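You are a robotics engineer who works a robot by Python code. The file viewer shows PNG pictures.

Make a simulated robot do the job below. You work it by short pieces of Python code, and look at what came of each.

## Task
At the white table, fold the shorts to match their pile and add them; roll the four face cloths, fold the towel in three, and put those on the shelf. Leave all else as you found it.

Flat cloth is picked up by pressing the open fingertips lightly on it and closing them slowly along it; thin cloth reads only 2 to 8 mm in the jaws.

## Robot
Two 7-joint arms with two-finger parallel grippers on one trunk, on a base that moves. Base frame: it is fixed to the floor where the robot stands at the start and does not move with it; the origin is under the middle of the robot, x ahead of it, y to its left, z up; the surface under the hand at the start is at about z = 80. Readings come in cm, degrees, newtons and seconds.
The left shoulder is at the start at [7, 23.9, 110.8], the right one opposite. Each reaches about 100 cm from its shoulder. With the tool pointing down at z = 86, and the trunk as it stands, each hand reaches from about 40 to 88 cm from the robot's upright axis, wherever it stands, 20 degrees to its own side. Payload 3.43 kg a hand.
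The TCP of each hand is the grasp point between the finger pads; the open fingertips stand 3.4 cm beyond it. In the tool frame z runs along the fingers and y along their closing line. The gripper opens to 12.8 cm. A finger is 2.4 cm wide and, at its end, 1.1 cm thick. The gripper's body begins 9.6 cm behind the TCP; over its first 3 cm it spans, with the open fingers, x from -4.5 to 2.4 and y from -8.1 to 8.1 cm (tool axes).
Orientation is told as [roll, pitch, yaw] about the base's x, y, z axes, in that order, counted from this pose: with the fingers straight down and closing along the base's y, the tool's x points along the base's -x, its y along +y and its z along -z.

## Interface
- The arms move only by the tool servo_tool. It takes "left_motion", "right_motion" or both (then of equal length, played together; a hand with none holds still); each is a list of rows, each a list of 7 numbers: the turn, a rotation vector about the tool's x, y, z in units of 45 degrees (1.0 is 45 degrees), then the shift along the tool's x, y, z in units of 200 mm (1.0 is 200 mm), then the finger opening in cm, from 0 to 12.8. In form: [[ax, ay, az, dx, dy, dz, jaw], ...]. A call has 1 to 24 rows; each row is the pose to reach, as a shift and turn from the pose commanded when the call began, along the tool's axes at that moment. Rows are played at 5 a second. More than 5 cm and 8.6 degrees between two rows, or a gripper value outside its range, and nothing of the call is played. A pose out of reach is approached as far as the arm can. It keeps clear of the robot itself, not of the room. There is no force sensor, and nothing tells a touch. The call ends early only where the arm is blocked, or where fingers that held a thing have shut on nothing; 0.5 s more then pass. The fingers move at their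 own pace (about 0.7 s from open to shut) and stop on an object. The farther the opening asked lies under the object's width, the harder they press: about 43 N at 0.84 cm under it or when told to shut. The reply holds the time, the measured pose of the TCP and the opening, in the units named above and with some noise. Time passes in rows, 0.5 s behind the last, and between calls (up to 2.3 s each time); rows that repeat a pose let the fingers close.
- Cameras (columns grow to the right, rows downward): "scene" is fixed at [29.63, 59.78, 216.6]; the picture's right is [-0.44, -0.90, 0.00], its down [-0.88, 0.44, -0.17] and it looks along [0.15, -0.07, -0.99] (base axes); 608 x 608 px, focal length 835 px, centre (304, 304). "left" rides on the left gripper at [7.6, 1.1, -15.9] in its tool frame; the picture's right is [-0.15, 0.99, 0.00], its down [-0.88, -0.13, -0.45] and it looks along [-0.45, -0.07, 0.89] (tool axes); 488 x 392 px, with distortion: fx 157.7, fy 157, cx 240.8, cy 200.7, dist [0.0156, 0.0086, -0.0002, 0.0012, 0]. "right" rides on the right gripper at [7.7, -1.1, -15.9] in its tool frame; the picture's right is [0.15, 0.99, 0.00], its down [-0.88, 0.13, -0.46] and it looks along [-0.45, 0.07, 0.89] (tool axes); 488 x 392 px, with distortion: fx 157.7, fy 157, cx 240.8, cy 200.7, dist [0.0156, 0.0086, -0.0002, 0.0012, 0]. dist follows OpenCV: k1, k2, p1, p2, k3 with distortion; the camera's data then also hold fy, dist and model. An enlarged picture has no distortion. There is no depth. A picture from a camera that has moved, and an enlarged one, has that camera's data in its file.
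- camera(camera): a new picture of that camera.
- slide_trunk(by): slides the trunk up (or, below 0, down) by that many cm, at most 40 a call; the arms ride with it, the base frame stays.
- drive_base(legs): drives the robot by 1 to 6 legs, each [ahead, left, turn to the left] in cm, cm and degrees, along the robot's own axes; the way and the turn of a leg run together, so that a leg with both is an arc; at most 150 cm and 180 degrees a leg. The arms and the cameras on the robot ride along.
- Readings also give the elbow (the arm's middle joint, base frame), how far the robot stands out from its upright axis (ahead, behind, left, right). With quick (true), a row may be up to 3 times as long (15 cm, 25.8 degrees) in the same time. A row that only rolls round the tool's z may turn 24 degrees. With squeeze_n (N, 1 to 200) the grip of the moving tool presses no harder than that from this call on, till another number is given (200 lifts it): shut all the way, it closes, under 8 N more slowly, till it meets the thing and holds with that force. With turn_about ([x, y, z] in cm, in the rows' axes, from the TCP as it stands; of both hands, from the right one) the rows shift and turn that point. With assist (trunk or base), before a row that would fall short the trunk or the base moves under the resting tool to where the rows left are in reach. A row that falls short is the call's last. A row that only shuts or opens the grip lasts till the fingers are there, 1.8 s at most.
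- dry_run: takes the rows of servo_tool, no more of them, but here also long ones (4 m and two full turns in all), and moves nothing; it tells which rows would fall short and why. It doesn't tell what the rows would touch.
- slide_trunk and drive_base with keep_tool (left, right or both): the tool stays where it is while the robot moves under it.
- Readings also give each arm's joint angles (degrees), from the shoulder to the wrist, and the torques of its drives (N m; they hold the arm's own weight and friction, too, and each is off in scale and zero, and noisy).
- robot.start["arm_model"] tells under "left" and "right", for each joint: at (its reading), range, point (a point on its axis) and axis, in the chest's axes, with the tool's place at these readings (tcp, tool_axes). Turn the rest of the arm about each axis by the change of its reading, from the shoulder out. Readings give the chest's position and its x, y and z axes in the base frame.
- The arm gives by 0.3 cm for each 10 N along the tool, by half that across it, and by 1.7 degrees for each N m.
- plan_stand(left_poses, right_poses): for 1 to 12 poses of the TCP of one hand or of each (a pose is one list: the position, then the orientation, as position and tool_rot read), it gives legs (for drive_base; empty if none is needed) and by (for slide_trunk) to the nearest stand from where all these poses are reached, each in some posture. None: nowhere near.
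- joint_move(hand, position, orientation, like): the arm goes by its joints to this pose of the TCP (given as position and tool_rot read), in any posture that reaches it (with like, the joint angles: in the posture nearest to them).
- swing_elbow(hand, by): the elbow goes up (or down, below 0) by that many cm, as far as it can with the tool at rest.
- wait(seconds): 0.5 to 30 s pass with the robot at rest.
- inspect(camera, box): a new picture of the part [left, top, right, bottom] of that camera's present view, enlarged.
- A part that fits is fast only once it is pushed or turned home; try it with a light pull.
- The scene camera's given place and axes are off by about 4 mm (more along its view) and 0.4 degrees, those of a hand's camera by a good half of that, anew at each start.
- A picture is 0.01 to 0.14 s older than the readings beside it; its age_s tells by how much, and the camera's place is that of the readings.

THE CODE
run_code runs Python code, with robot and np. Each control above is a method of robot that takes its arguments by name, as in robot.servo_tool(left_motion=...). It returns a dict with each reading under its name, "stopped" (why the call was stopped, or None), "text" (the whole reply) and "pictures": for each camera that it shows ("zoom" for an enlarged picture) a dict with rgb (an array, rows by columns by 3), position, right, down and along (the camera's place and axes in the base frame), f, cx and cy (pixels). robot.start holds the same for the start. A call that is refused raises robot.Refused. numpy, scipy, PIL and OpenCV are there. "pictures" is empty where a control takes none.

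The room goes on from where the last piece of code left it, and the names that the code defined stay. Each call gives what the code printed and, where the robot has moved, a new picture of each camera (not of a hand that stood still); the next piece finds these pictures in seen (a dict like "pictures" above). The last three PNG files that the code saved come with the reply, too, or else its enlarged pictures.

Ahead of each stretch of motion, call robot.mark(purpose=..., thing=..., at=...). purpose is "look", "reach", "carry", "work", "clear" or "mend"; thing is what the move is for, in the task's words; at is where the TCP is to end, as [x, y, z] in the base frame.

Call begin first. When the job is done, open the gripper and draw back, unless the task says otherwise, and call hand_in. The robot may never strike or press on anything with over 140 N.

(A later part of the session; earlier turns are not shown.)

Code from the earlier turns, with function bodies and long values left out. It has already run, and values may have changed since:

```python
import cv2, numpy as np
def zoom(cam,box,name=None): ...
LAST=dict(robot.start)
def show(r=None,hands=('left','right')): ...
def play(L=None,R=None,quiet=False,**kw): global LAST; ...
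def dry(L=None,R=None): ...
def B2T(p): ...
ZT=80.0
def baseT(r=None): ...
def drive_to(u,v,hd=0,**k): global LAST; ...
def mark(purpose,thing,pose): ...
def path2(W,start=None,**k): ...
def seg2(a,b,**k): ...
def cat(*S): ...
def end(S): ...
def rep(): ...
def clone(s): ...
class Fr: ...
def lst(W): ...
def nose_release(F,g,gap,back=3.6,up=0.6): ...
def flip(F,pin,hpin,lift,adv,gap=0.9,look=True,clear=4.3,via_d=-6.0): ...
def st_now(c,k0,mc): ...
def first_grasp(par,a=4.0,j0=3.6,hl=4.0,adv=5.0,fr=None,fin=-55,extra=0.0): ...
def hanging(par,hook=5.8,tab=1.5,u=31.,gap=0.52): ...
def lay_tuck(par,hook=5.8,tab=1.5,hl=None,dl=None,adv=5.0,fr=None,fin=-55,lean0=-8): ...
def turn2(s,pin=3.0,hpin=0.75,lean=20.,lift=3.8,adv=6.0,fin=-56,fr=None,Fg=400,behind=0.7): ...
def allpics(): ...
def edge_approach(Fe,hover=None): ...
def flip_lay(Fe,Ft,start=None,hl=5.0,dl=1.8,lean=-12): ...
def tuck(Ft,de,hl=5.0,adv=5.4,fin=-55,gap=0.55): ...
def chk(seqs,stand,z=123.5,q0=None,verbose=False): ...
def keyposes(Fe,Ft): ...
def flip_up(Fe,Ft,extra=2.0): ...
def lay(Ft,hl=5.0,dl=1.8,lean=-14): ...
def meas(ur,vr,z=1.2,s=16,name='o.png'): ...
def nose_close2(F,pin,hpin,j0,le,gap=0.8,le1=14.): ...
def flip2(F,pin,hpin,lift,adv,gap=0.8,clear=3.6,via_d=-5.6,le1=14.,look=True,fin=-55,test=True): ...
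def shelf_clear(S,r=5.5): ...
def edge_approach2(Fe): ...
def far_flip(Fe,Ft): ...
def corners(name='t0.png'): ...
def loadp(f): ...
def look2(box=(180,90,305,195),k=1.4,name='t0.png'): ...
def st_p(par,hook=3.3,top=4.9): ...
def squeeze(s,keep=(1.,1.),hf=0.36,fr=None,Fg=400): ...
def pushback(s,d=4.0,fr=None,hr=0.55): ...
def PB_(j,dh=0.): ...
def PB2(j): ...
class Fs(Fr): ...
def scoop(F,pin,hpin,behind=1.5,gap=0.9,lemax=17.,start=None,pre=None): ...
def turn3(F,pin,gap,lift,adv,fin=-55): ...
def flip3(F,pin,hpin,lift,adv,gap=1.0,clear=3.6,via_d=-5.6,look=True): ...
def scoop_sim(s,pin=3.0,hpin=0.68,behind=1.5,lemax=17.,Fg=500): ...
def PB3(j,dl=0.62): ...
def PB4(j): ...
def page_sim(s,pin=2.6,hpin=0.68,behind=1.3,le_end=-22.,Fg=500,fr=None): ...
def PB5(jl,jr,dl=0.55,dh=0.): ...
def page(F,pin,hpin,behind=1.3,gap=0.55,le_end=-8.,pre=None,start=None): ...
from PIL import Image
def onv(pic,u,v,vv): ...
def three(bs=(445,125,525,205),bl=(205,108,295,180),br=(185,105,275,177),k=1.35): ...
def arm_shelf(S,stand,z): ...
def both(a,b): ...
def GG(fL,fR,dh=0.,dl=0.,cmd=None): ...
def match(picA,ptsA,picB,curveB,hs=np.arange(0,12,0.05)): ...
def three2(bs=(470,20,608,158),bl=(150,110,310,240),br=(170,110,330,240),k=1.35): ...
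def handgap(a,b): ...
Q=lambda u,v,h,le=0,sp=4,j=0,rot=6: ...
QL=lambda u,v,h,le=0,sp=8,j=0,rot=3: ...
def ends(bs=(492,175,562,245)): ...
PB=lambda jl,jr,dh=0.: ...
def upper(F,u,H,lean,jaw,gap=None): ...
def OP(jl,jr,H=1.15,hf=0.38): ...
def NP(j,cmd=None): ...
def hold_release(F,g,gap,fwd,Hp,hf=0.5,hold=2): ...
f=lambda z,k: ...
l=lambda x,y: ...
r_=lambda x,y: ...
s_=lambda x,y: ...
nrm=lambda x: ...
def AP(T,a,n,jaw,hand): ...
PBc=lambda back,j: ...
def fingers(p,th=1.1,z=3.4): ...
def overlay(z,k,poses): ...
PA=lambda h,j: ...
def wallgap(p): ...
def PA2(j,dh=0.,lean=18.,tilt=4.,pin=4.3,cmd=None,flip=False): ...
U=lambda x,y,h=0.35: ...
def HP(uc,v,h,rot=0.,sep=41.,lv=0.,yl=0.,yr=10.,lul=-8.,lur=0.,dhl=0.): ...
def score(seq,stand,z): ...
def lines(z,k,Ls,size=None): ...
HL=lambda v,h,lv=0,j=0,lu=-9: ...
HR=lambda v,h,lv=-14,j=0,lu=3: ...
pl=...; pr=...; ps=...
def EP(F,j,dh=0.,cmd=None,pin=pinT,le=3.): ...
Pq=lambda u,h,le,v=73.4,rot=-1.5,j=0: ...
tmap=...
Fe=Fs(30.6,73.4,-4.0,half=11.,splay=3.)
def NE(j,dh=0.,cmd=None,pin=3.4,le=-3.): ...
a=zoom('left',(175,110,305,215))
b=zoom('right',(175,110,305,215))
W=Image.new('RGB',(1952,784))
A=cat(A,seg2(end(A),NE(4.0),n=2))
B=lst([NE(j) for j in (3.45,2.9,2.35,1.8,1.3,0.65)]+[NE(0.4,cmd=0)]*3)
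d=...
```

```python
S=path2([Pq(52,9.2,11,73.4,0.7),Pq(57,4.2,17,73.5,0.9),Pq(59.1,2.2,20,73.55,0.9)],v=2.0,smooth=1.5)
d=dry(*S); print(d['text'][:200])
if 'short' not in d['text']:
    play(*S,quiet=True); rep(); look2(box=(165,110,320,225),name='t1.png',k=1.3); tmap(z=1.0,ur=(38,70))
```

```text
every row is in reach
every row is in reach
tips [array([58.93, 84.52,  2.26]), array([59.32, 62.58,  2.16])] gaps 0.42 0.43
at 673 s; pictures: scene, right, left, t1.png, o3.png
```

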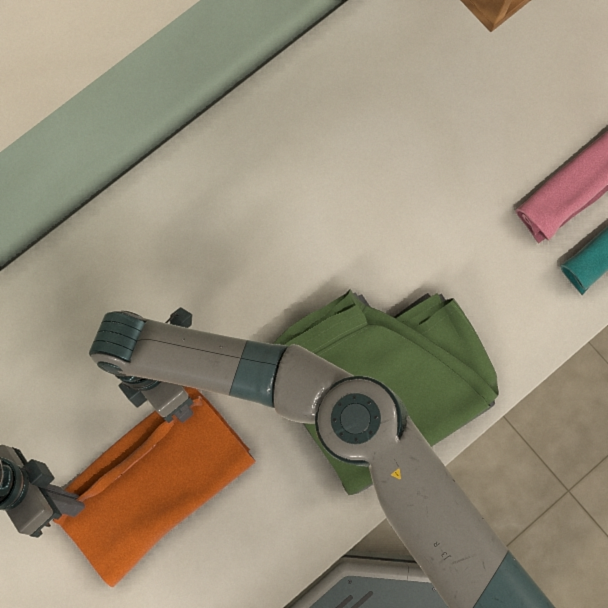

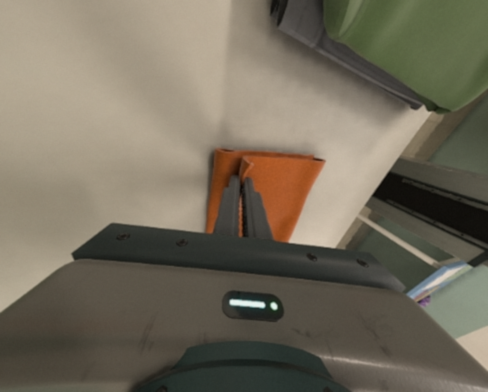

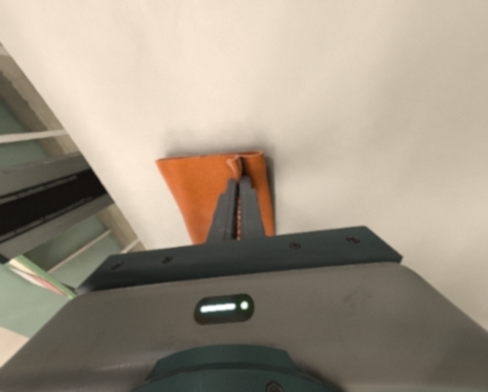

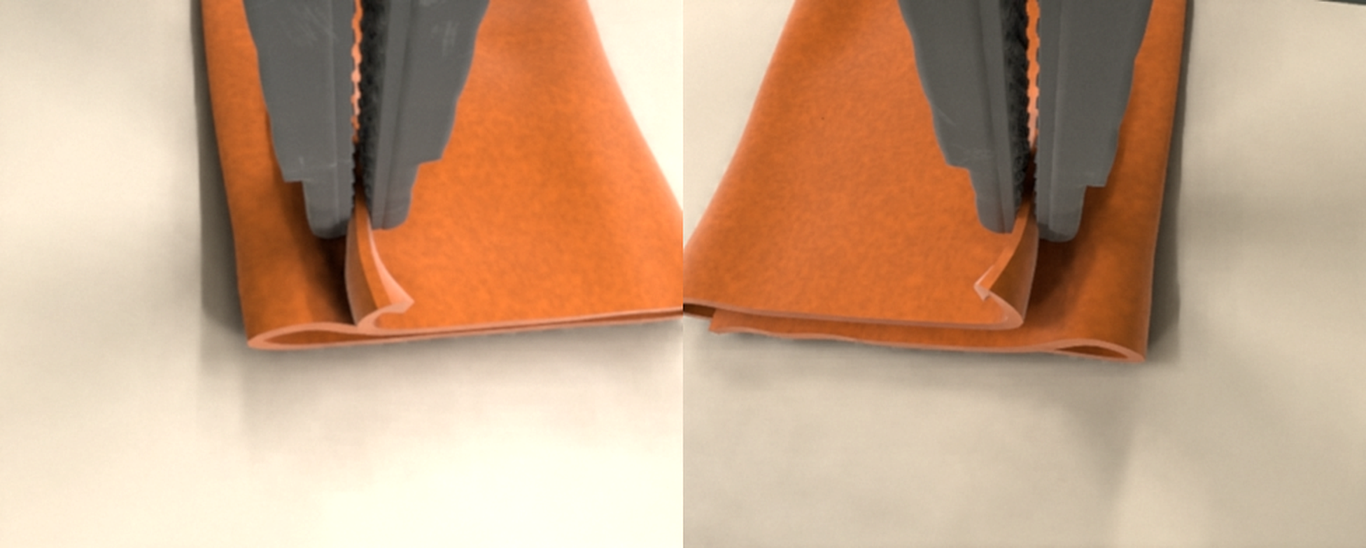

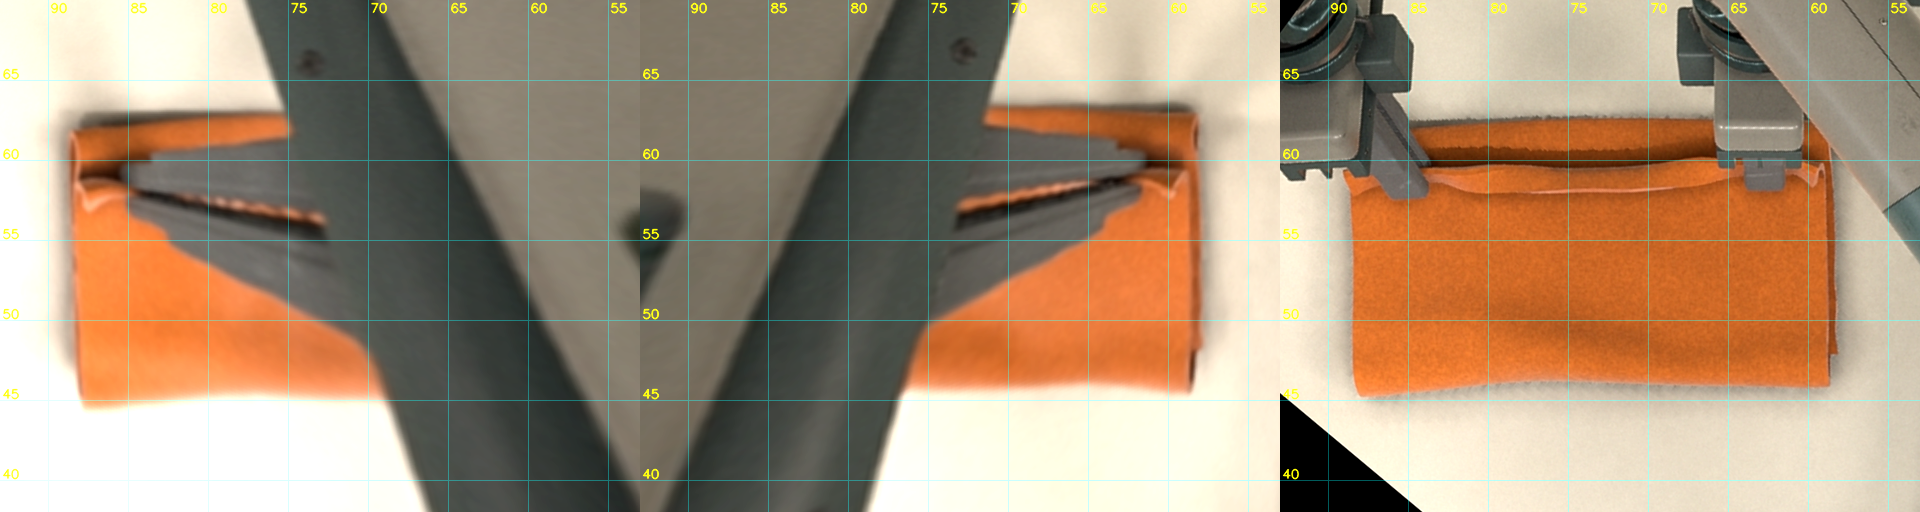

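```python
Fh=Fs(59.1,73.55,0.9,half=11.,splay=4.)
S=lst([Fh.F(-0.2,2.5,14,1.5),Fh.F(-0.1,2.6,8,2.6),Fh.F(0.6,2.6,3,3.4),Fh.F(1.8,2.7,0,3.8),Fh.F(3.0,3.4,-2,4.2)])
S=cat(S,path2([Fh.P(3,7,-4,5.5),Fh.P(-5,9,-5,6.5)],start=end(S),v=2.5,smooth=2))
d=dry(*S); print(d['text'][:300])
if 'short' not in d['text']:
    mark('clear','towel',S[0][-1]); play(*S,quiet=True); rep(); tmap(z=1.0,ur=(38,70)); look2(box=(160,100,320,228),name='t1.png',k=1.3)
```

```text
every row is in reach
every row is in reach
tips [array([53.86, 84.49,  9.06]), array([54.24, 62.45,  9.02])] gaps 6.53 6.53
at 676 s; pictures: scene, right, left, o3.png, t1.png
```

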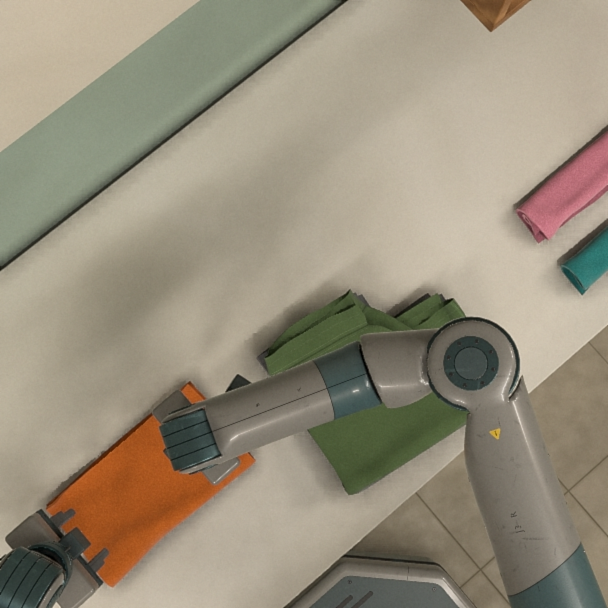

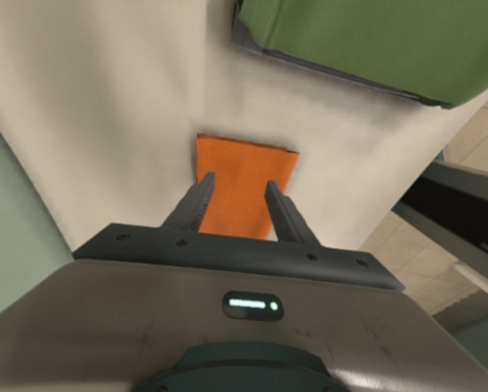

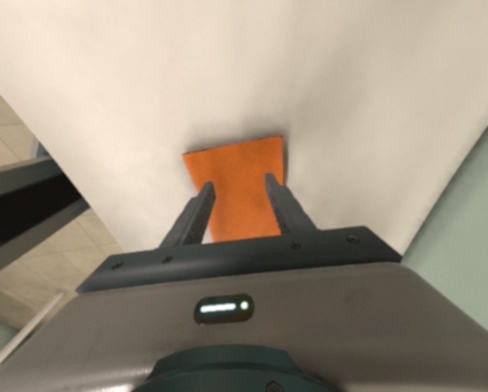

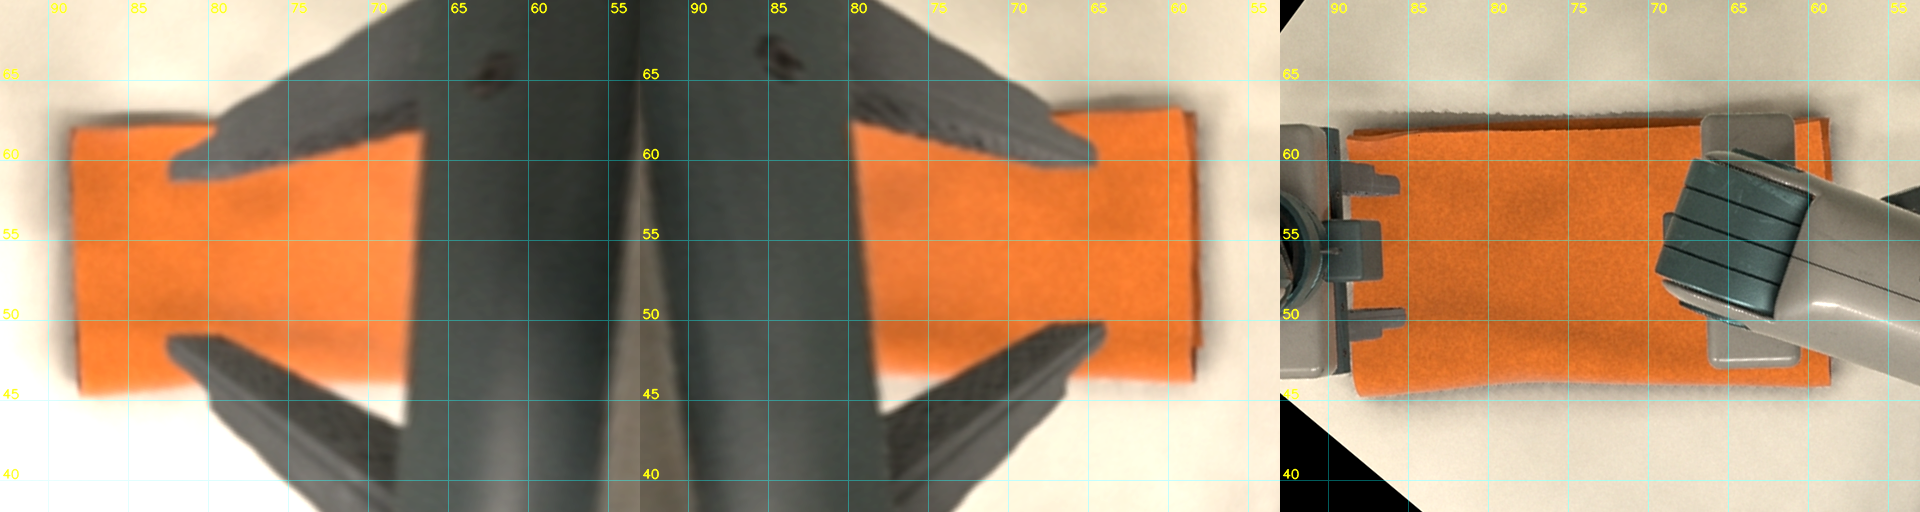

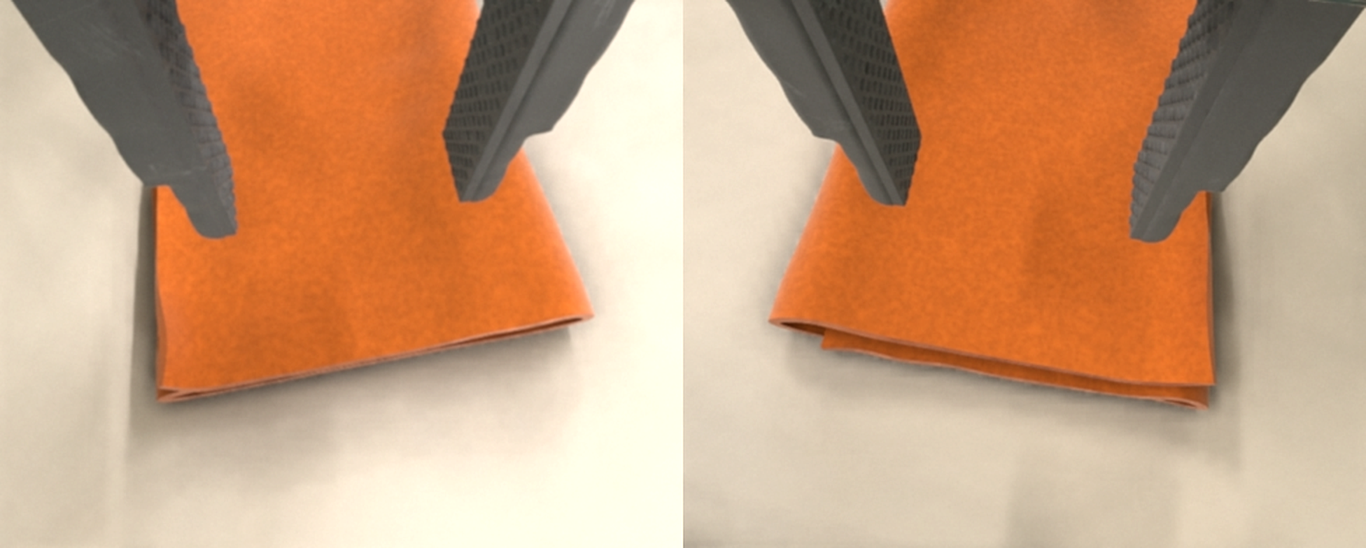

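```python
import inspect as _i
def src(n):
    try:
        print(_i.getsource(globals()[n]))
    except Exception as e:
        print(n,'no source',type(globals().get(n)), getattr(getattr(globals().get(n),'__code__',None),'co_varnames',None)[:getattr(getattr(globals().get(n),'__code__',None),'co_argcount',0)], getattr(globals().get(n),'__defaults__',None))
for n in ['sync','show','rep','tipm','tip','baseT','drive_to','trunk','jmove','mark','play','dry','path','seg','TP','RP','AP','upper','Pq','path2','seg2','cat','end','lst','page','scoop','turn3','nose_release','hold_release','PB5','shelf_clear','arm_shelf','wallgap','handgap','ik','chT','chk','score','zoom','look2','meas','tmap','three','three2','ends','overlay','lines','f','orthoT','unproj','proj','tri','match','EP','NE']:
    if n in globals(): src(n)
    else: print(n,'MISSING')
print(Fs, [k for k in dir(Fs) if not k.startswith('_')])
```

```text
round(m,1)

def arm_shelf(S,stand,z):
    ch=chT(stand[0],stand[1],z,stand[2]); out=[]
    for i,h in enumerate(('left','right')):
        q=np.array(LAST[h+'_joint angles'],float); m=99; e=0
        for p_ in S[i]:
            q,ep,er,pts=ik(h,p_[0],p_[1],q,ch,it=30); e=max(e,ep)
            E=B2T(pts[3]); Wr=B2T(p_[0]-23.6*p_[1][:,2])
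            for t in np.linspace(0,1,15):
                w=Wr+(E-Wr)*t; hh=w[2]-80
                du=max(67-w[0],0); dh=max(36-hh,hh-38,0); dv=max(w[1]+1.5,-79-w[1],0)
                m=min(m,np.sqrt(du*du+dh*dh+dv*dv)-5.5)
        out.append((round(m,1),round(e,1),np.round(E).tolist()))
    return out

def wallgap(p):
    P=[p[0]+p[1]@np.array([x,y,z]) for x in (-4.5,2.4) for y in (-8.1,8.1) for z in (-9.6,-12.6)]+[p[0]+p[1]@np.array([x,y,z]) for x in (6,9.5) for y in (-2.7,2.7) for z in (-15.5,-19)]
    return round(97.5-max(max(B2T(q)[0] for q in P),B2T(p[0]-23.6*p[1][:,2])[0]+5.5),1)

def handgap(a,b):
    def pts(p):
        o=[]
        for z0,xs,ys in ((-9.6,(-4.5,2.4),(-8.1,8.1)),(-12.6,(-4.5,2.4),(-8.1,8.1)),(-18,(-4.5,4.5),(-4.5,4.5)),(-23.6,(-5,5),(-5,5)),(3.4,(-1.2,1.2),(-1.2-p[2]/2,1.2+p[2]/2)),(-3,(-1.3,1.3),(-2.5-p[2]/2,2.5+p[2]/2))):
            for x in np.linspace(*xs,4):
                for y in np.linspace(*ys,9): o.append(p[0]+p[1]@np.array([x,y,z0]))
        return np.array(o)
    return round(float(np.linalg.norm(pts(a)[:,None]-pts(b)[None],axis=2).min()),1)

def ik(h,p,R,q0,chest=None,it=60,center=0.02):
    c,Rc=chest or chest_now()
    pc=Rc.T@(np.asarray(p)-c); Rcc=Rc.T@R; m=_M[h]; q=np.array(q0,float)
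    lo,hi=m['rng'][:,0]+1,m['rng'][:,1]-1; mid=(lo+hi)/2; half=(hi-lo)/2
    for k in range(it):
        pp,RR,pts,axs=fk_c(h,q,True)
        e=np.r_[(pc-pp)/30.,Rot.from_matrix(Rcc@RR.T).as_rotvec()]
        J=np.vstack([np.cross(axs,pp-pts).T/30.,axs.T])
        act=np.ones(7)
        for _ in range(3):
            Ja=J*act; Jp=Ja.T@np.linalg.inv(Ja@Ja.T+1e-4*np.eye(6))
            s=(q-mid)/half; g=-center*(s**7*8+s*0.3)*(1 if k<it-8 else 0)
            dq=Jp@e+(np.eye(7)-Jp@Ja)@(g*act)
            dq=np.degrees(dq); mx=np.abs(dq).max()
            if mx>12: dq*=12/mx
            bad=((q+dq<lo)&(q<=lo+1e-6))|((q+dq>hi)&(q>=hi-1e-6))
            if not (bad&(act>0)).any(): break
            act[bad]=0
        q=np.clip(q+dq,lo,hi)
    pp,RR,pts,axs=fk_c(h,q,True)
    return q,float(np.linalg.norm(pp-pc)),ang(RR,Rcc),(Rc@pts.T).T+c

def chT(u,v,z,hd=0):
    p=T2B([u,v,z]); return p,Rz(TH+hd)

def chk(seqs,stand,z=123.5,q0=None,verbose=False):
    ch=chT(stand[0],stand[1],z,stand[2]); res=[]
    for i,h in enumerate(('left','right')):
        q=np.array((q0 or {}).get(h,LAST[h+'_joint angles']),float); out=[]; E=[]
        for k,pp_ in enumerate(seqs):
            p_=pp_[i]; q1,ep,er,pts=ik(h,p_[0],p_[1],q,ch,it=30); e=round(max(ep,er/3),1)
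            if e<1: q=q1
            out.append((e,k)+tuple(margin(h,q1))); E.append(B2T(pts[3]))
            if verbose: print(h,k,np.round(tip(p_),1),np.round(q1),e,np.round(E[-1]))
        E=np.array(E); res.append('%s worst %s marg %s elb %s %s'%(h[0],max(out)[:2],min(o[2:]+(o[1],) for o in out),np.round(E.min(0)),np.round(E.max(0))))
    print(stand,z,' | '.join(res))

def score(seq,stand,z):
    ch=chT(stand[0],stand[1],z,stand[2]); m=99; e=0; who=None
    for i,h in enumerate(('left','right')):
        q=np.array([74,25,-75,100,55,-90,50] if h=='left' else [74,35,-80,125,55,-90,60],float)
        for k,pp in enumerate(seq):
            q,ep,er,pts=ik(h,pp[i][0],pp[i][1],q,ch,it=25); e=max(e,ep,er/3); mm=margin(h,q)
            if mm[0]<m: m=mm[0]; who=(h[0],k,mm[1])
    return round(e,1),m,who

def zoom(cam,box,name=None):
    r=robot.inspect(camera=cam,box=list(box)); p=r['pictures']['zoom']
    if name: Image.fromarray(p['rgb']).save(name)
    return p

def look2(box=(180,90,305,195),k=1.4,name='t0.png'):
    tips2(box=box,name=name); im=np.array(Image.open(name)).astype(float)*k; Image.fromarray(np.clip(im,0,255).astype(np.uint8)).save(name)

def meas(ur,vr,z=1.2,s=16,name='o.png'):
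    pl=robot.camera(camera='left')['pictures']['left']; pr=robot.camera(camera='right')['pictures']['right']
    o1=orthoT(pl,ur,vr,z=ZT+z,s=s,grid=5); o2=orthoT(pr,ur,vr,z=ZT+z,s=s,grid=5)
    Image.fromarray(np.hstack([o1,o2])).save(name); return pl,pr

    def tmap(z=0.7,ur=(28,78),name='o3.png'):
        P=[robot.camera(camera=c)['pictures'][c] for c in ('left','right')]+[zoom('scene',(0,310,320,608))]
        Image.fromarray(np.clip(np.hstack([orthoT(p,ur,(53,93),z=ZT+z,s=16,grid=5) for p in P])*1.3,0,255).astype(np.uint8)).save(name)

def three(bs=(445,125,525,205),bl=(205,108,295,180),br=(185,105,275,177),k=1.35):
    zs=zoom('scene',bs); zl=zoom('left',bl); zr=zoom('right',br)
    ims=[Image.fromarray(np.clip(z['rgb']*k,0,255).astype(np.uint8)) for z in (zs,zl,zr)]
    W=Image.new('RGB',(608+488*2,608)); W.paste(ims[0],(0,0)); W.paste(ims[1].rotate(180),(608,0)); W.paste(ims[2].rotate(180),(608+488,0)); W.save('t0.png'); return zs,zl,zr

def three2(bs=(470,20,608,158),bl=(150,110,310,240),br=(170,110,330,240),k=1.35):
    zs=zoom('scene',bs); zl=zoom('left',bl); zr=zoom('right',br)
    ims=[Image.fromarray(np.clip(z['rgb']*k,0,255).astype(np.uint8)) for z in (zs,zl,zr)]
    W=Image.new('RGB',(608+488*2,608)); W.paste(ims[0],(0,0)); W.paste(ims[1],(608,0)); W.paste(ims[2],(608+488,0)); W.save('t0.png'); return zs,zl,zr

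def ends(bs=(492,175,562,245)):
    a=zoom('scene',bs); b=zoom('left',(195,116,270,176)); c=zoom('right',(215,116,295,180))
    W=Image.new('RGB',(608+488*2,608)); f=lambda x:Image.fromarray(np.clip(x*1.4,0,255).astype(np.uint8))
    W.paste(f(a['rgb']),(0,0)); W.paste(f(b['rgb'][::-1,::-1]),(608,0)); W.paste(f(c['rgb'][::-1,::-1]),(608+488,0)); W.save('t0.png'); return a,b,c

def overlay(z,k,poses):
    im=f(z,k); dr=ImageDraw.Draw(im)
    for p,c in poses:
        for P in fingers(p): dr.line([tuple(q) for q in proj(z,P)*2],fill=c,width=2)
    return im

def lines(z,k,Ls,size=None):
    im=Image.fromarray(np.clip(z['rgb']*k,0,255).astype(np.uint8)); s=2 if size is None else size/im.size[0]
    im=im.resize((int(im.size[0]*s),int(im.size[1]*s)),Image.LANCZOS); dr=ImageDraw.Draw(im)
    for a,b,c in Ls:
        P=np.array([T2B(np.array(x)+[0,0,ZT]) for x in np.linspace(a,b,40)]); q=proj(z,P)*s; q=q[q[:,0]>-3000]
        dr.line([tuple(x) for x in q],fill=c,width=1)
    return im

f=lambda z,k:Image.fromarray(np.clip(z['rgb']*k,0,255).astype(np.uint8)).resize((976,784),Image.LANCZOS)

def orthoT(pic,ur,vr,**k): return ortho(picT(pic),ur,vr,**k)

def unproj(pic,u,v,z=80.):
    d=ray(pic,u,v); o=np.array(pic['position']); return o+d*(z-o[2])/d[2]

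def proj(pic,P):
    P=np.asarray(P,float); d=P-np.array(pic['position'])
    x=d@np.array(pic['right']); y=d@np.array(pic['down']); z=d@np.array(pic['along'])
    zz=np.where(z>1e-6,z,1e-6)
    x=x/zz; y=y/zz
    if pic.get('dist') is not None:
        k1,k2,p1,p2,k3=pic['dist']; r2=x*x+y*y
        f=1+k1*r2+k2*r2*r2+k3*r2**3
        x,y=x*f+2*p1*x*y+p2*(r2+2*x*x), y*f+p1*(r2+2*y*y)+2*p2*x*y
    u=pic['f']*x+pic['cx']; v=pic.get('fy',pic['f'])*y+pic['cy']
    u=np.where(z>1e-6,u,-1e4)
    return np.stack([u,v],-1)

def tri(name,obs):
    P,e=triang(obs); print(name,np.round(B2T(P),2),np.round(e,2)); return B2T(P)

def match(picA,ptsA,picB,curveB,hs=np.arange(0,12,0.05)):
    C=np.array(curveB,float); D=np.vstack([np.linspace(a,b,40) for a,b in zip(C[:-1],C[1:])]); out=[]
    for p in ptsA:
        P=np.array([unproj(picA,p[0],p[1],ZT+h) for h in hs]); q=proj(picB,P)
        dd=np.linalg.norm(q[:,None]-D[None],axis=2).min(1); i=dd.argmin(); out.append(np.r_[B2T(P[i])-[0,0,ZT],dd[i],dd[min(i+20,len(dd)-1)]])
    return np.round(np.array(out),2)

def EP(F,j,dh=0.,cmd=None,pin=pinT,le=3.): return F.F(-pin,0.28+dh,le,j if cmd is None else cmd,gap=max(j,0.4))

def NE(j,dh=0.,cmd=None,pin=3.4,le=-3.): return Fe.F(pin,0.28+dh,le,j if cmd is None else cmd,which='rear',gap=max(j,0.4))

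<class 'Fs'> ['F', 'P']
at 676 s; pictures: none, as the robot has not moved
```

```python
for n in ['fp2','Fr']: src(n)
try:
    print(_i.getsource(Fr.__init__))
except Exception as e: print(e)
show(); rep(); print(baseT())
ps=robot.camera(camera='scene')['pictures']['scene']; Image.fromarray(ps['rgb']).save('s.png')
pl=robot.camera(camera='left')['pictures']['left']; pr=robot.camera(camera='right')['pictures']['right']
Image.fromarray(np.hstack([pl['rgb'],pr['rgb']])).resize((1952,784),Image.LANCZOS).save('h.png')
tmap(z=1.0,ur=(35,75),name='o5.png')
```

```text
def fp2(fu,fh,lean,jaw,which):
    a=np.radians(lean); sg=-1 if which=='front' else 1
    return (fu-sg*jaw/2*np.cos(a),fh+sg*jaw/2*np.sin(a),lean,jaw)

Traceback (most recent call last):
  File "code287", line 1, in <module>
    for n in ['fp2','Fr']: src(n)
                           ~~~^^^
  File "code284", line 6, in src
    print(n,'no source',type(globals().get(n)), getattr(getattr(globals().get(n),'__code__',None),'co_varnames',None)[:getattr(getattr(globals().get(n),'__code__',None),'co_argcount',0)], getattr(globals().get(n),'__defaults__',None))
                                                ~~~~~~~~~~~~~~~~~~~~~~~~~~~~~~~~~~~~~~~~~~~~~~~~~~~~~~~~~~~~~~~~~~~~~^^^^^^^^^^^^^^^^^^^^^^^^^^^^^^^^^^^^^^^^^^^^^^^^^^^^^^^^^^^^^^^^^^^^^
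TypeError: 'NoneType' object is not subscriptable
at 676 s; pictures: none, as the robot has not moved
```

```python
show(); rep(); print(baseT())
ps=robot.camera(camera='scene')['pictures']['scene']; Image.fromarray(ps['rgb']).save('s.png')
pl=robot.camera(camera='left')['pictures']['left']; pr=robot.camera(camera='right')['pictures']['right']
Image.fromarray(np.hstack([pl['rgb'],pr['rgb']])).resize((1952,784),Image.LANCZOS).save('h.png')
tmap(z=1.0,ur=(35,75),name='o5.png')
```

```text
left [31.99, 94.99, 92.44] [4.9, -3.9, -75.5] gap 6.53 err [-0.06 -0.    0.06] 0.3 q [79.5, 31.6, -86.2, 99.8, 77.4, -84.3, -21.0] elb [6.8, 121.3, 116.8]
right [37.69, 73.22, 92.4] [-5.0, -3.9, 104.9] gap 6.53 err [-0.03 -0.02  0.02] 0.1 q [91.4, 28.6, -103.7, 98.2, 85.7, -71.4, -20.5] elb [28.5, 38.8, 123.8]
t 675.7 base [-26.04, 68.07, 13.9] chest [-25.64, 68.56, 123.58] stopped None
tips [array([53.86, 84.49,  9.06]), array([54.24, 62.45,  9.02])] gaps 6.53 6.53
[-9.18640522 72.29949142  0.20700446]
at 676 s; pictures: s.png, h.png, o5.png
```

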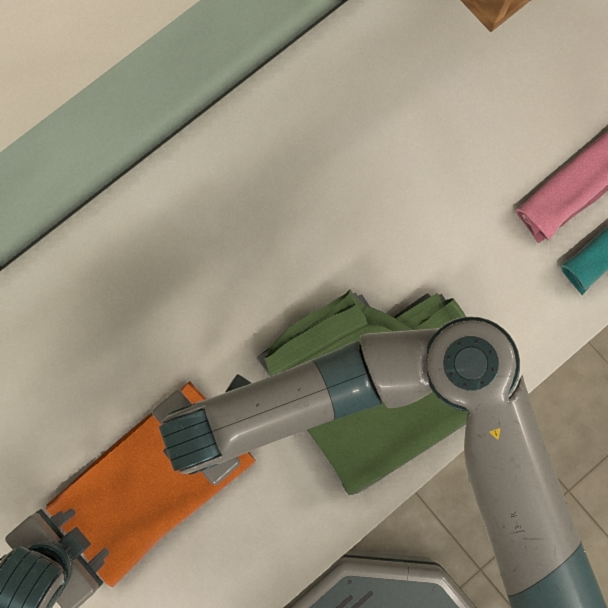

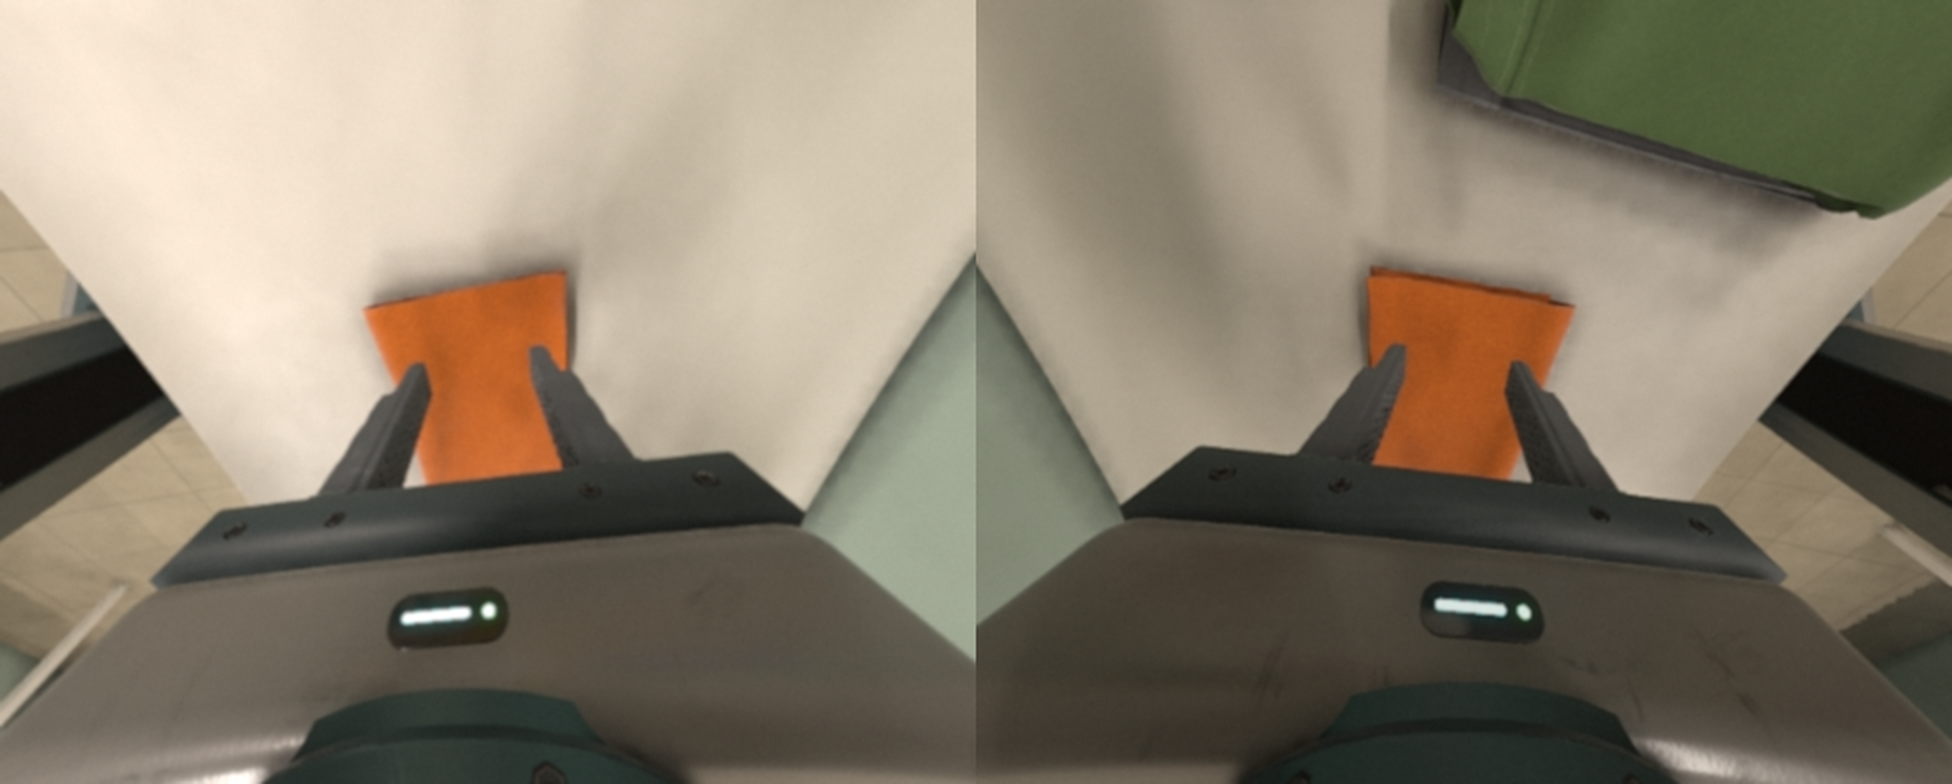

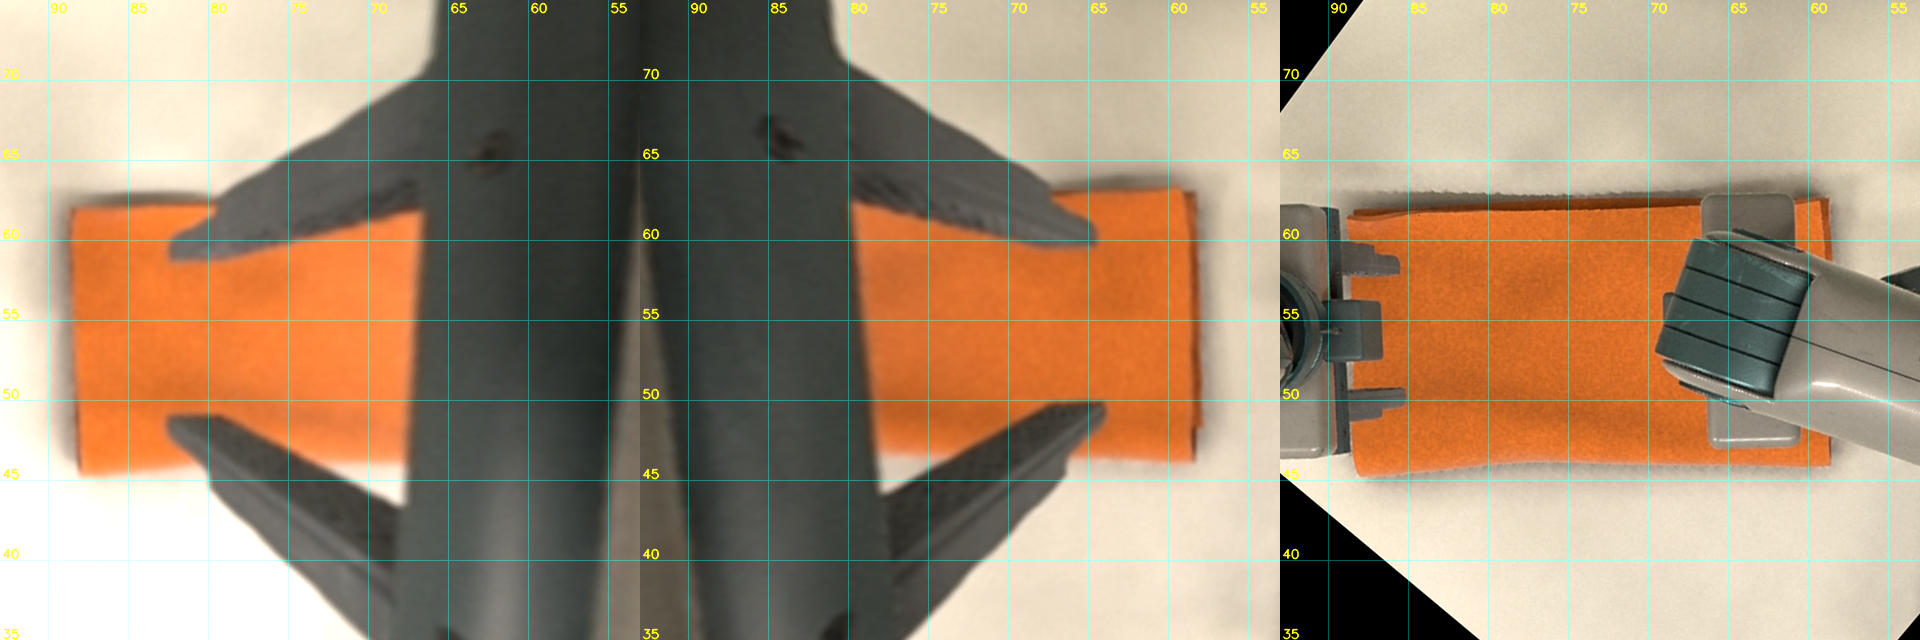

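```python
HS=38.0
def hand_pts(p):
    o=[]
    j=p[2]
    for z0,xs,ys in ((-9.6,(-4.5,2.4),(-8.1,8.1)),(-12.6,(-4.5,2.4),(-8.1,8.1)),(-18,(-4.5,4.5),(-4.5,4.5)),(-23.6,(-5.5,5.5),(-5.5,5.5)),(-15.5,(6,9.5),(-3.5,3.5)),(-19,(6,9.5),(-3.5,3.5)),(-5,(-1.3,1.3),(-2.5-j/2,2.5+j/2))):
        for x in np.linspace(*xs,3):
            for y in np.linspace(*ys,5): o.append(B2T(p[0]+p[1]@np.array([x,y,z0]))-[0,0,ZT])
    return np.array(o)
BOX={'board':((67,97.5),(-79.3,-1.5),(36,38)),'panL':((67,97.5),(-3.5,-1.5),(30,47.5)),'panR':((67,97.5),(-79.3,-77.3),(30,47.5)),'wall':((97.5,120),(-200,200),(-80,200))}
def boxd(P,b):
    lo=np.array([x[0] for x in b]); hi=np.array([x[1] for x in b]); return np.linalg.norm(np.maximum(np.maximum(lo-P,P-hi),0),axis=1).min()
def clear(S):
    P=np.vstack([hand_pts(p) for X in S for p in X]); return {k:round(float(boxd(P,b)),1) for k,b in BOX.items()}
Ft=Fs(72.,-56.,0,half=9.5,splay=4.)
seqT=[Ft.P(-18,53,-15,1.5),Ft.P(0,53,-30,1.5),Ft.P(14,52,-42,1.5),Ft.P(14.5,49,-42,1.5),Ft.P(8,43,-30,1.5),Ft.P(4.2,39,-18,1.5),Ft.P(2,38.6,-10,6),Ft.P(0,45,-15,6)]
print(clear(lst(seqT)))
for st in ((-6,-56,0),(-6,-48,-3),(-4,-50,0)):
    for z in (135,140,145):
        chk(seqT,st,z)
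Fr_=Fs(93.,-23.,0,half=6.7,splay=6.)
seqR=[Fr_.P(-47,1,0,3),Fr_.P(-47,20,-10,3),Fr_.P(-42,44,-30,3),Fr_.P(-10,46,-50,3),Fr_.P(0,41,-55,3)]
print(clear(lst(seqR[2:])))
for st in ((-4,-20,0),(0,-20,0),(3,-20,0)):
    for z in (123.5,130,136):
        chk(seqR,st,z)
```

```text
{'board': 7.8, 'panL': 33.1, 'panR': 7.8, 'wall': 13.5}
(-6, -56, 0) 135 l worst (0.0, 7) marg (23, 6, 0) elb [ 35. -25. 139.] [ 43. -14. 152.] | r worst (0.0, 7) marg (27, 6, 0) elb [ 35. -98. 139.] [ 43. -88. 154.]
(-6, -56, 0) 140 l worst (0.0, 7) marg (25, 6, 0) elb [ 36. -24. 141.] [ 43. -13. 154.] | r worst (0.0, 7) marg (29, 6, 6) elb [ 36. -99. 141.] [ 43. -88. 156.]
(-6, -56, 0) 145 l worst (0.0, 7) marg (27, 6, 0) elb [ 37. -24. 142.] [ 43. -12. 155.] | r worst (0.0, 7) marg (31, 6, 6) elb [  37. -100.  142.] [ 43. -88. 158.]
(-6, -48, -3) 135 l worst (0.0, 7) marg (24, 6, 0) elb [ 39. -22. 139.] [ 44. -12. 153.] | r worst (0.0, 7) marg (27, 6, 0) elb [ 31. -96. 139.] [ 40. -84. 153.]
(-6, -48, -3) 140 l worst (0.0, 7) marg (26, 6, 0) elb [ 40. -22. 141.] [ 45. -12. 155.] | r worst (0.0, 7) marg (29, 6, 0) elb [ 31. -97. 140.] [ 40. -85. 155.]
(-6, -48, -3) 145 l worst (0.0, 7) marg (27, 6, 0) elb [ 41. -22. 143.] [ 45. -11. 156.] | r worst (0.0, 7) marg (31, 6, 6) elb [ 32. -98. 142.] [ 40. -85. 157.]
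(-4, -50, 0) 135 l worst (0.0, 7) marg (24, 6, 0) elb [ 39. -22. 140.] [ 45. -12. 153.] | r worst (0.0, 7) marg (26, 6, 0) elb [ 34. -98. 139.] [ 43. -88. 153.]
(-4, -50, 0) 140 l worst (0.0, 7) marg (26, 6, 0) elb [ 40. -21. 141.] [ 45. -12. 155.] | r worst (0.0, 7) marg (29, 6, 0) elb [ 35. -99. 141.] [ 43. -88. 155.]
(-4, -50, 0) 145 l worst (0.0, 7) marg (27, 6, 0) elb [ 41. -21. 143.] [ 45. -11. 156.] | r worst (0.0, 7) marg (29, 4, 0) elb [ 35. -99. 143.] [ 43. -89. 157.]
{'board': 3.6, 'panL': 1.6, 'panR': 35.9, 'wall': 8.9}
(-4, -20, 0) 123.5 l worst (0.0, 4) marg (20, 4, 1) elb [ 36.   7. 111.] [ 45.  20. 145.] | r worst (0.0, 4) marg (17, 4, 1) elb [ 34. -66. 115.] [ 44. -52. 143.]
(-4, -20, 0) 130 l worst (0.0, 4) marg (20, 4, 1) elb [ 39.   8. 113.] [ 45.  20. 147.] | r worst (np.float64(0.0), 4) marg (17, 4, 1) elb [ 36. -66. 117.] [ 45. -53. 146.]
(-4, -20, 0) 136 l worst (0.0, 4) marg (17, 4, 2) elb [ 37.   8. 115.] [ 45.  20. 148.] | r worst (0.0, 4) marg (13, 4, 2) elb [ 37. -66. 119.] [ 45. -53. 147.]
(0, -20, 0) 123.5 l worst (0.0, 4) marg (14, 4, 1) elb [ 39.  11. 111.] [ 48.  20. 146.] | r worst (0.0, 4) marg (10, 4, 1) elb [ 37. -66. 115.] [ 47. -56. 145.]
(0, -20, 0) 130 l worst (0.0, 4) marg (14, 4, 1) elb [ 42.  12. 113.] [ 49.  20. 149.] | r worst (0.0, 4) marg (10, 4, 1) elb [ 39. -66. 117.] [ 48. -57. 147.]
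(0, -20, 0) 136 l worst (0.0, 4) marg (10, 4, 2) elb [ 40.  12. 115.] [ 49.  20. 150.] | r worst (0.0, 4) marg (7, 4, 2) elb [ 41. -66. 119.] [ 48. -57. 149.]
(3, -20, 0) 123.5 l worst (0.0, 4) marg (9, 4, 1) elb [ 41.  13. 110.] [ 51.  20. 147.] | r worst (np.float64(0.0), 4) marg (5, 4, 1) elb [ 39. -66. 114.] [ 50. -58. 146.]
(3, -20, 0) 130 l worst (0.0, 4) marg (9, 4, 1) elb [ 44.  14. 112.] [ 51.  20. 150.] | r worst (0.0, 4) marg (5, 4, 1) elb [ 42. -66. 116.] [ 50. -59. 148.]
(3, -20, 0) 136 l worst (0.0, 4) marg (6, 4, 2) elb [ 43.  14. 114.] [ 51.  20. 152.] | r worst (0.0, 4) marg (2, 4, 2) elb [ 43. -66. 118.] [ 50. -59. 150.]
at 676 s; pictures: none, as the robot has not moved
```

```python
F0=Fs(46.0,73.5,1.5,half=9.5,splay=4.)
def TPn(F,j,pin=5.0,hp=0.92,dh=0.,cmd=None,gap=1.7,lemax=14.):
    jj=max(j,gap); le=-min(lemax,np.degrees(np.arcsin((hp-0.1)/(jj+1.1))))
    return F.F(pin,hp+dh,le,j if cmd is None else cmd,which='rear',gap=jj)
A=path2([TPn(F0,6.5,dh=3.5),TPn(F0,6.5,dh=1.0)],v=2.2,smooth=1.5)
A=cat(A,seg2(end(A),TPn(F0,6.5),n=2))
js=list(np.linspace(6.5,1.7,10)[1:])+[0.8,0.,0.,0.]
B=lst([TPn(F0,j) for j in js])
S=cat(A,B); print(len(S[0]),handgap(*end(S)))
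d=dry(*S)
assert 'short' not in d['text']
mark('reach','towel',end(S)[0]); play(*S,squeeze_n=35); rep()
three2(bs=(20,400,220,600))
```

```text
21 11.8
every row is in reach
left [28.05, 92.51, 84.41] [14.4, -4.2, -75.9] gap 0.82 err [ 0.07 -0.07  0.4 ] 0.5 q [71.6, 32.8, -91.7, 110.8, 57.5, -78.3, -8.0] elb [4.9, 121.7, 111.5]
right [33.13, 73.92, 84.38] [-14.5, -4.0, 106.5] gap 0.83 err [0.05 0.14 0.37] 0.6 q [84.3, 28.5, -108.6, 108.9, 62.8, -66.0, -3.7] elb [28.2, 38.7, 118.6]
t 680.9 base [-26.03, 68.08, 13.9] chest [-25.81, 68.51, 123.5] stopped None
tips [array([50.  , 83.01,  1.13]), array([50.53, 64.25,  1.1 ])] gaps 0.82 0.83
at 681 s; pictures: scene, right, left, t0.png
```

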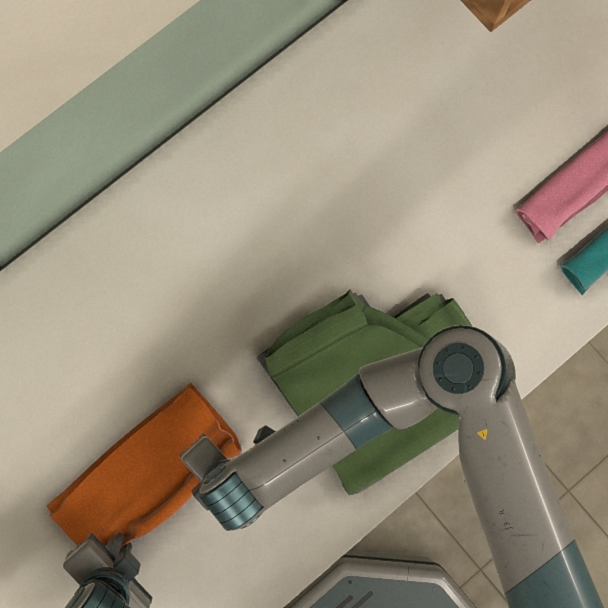

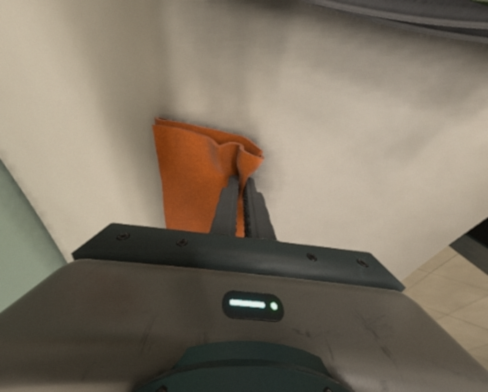

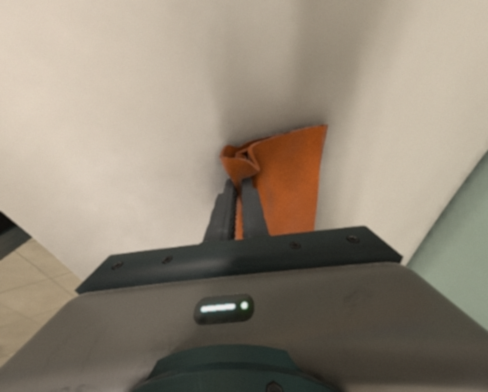

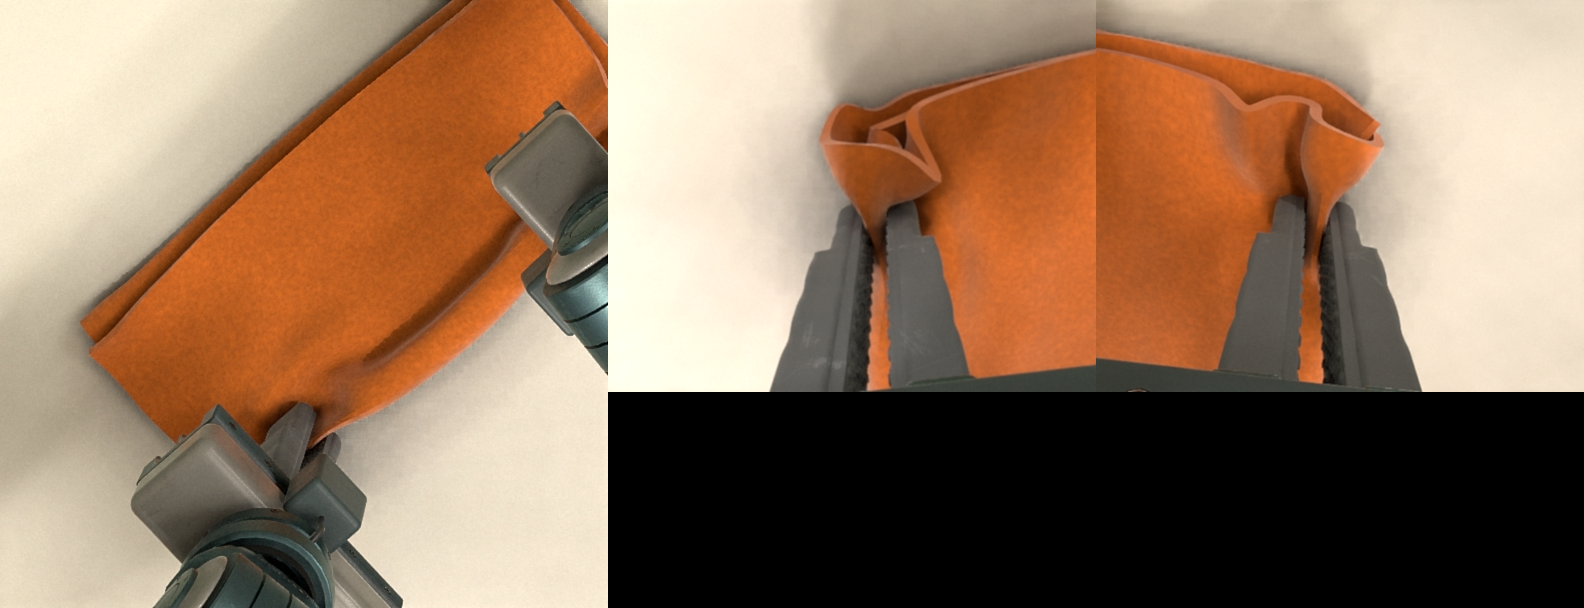

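```python
zl=zoom('left',(210,135,275,190)); zr=zoom('right',(210,135,275,190))
Image.fromarray(np.hstack([np.array(f(zl,1.7)),np.array(f(zr,1.7))])).save('t1.png')
```

```text
at 681 s; pictures: t1.png
```

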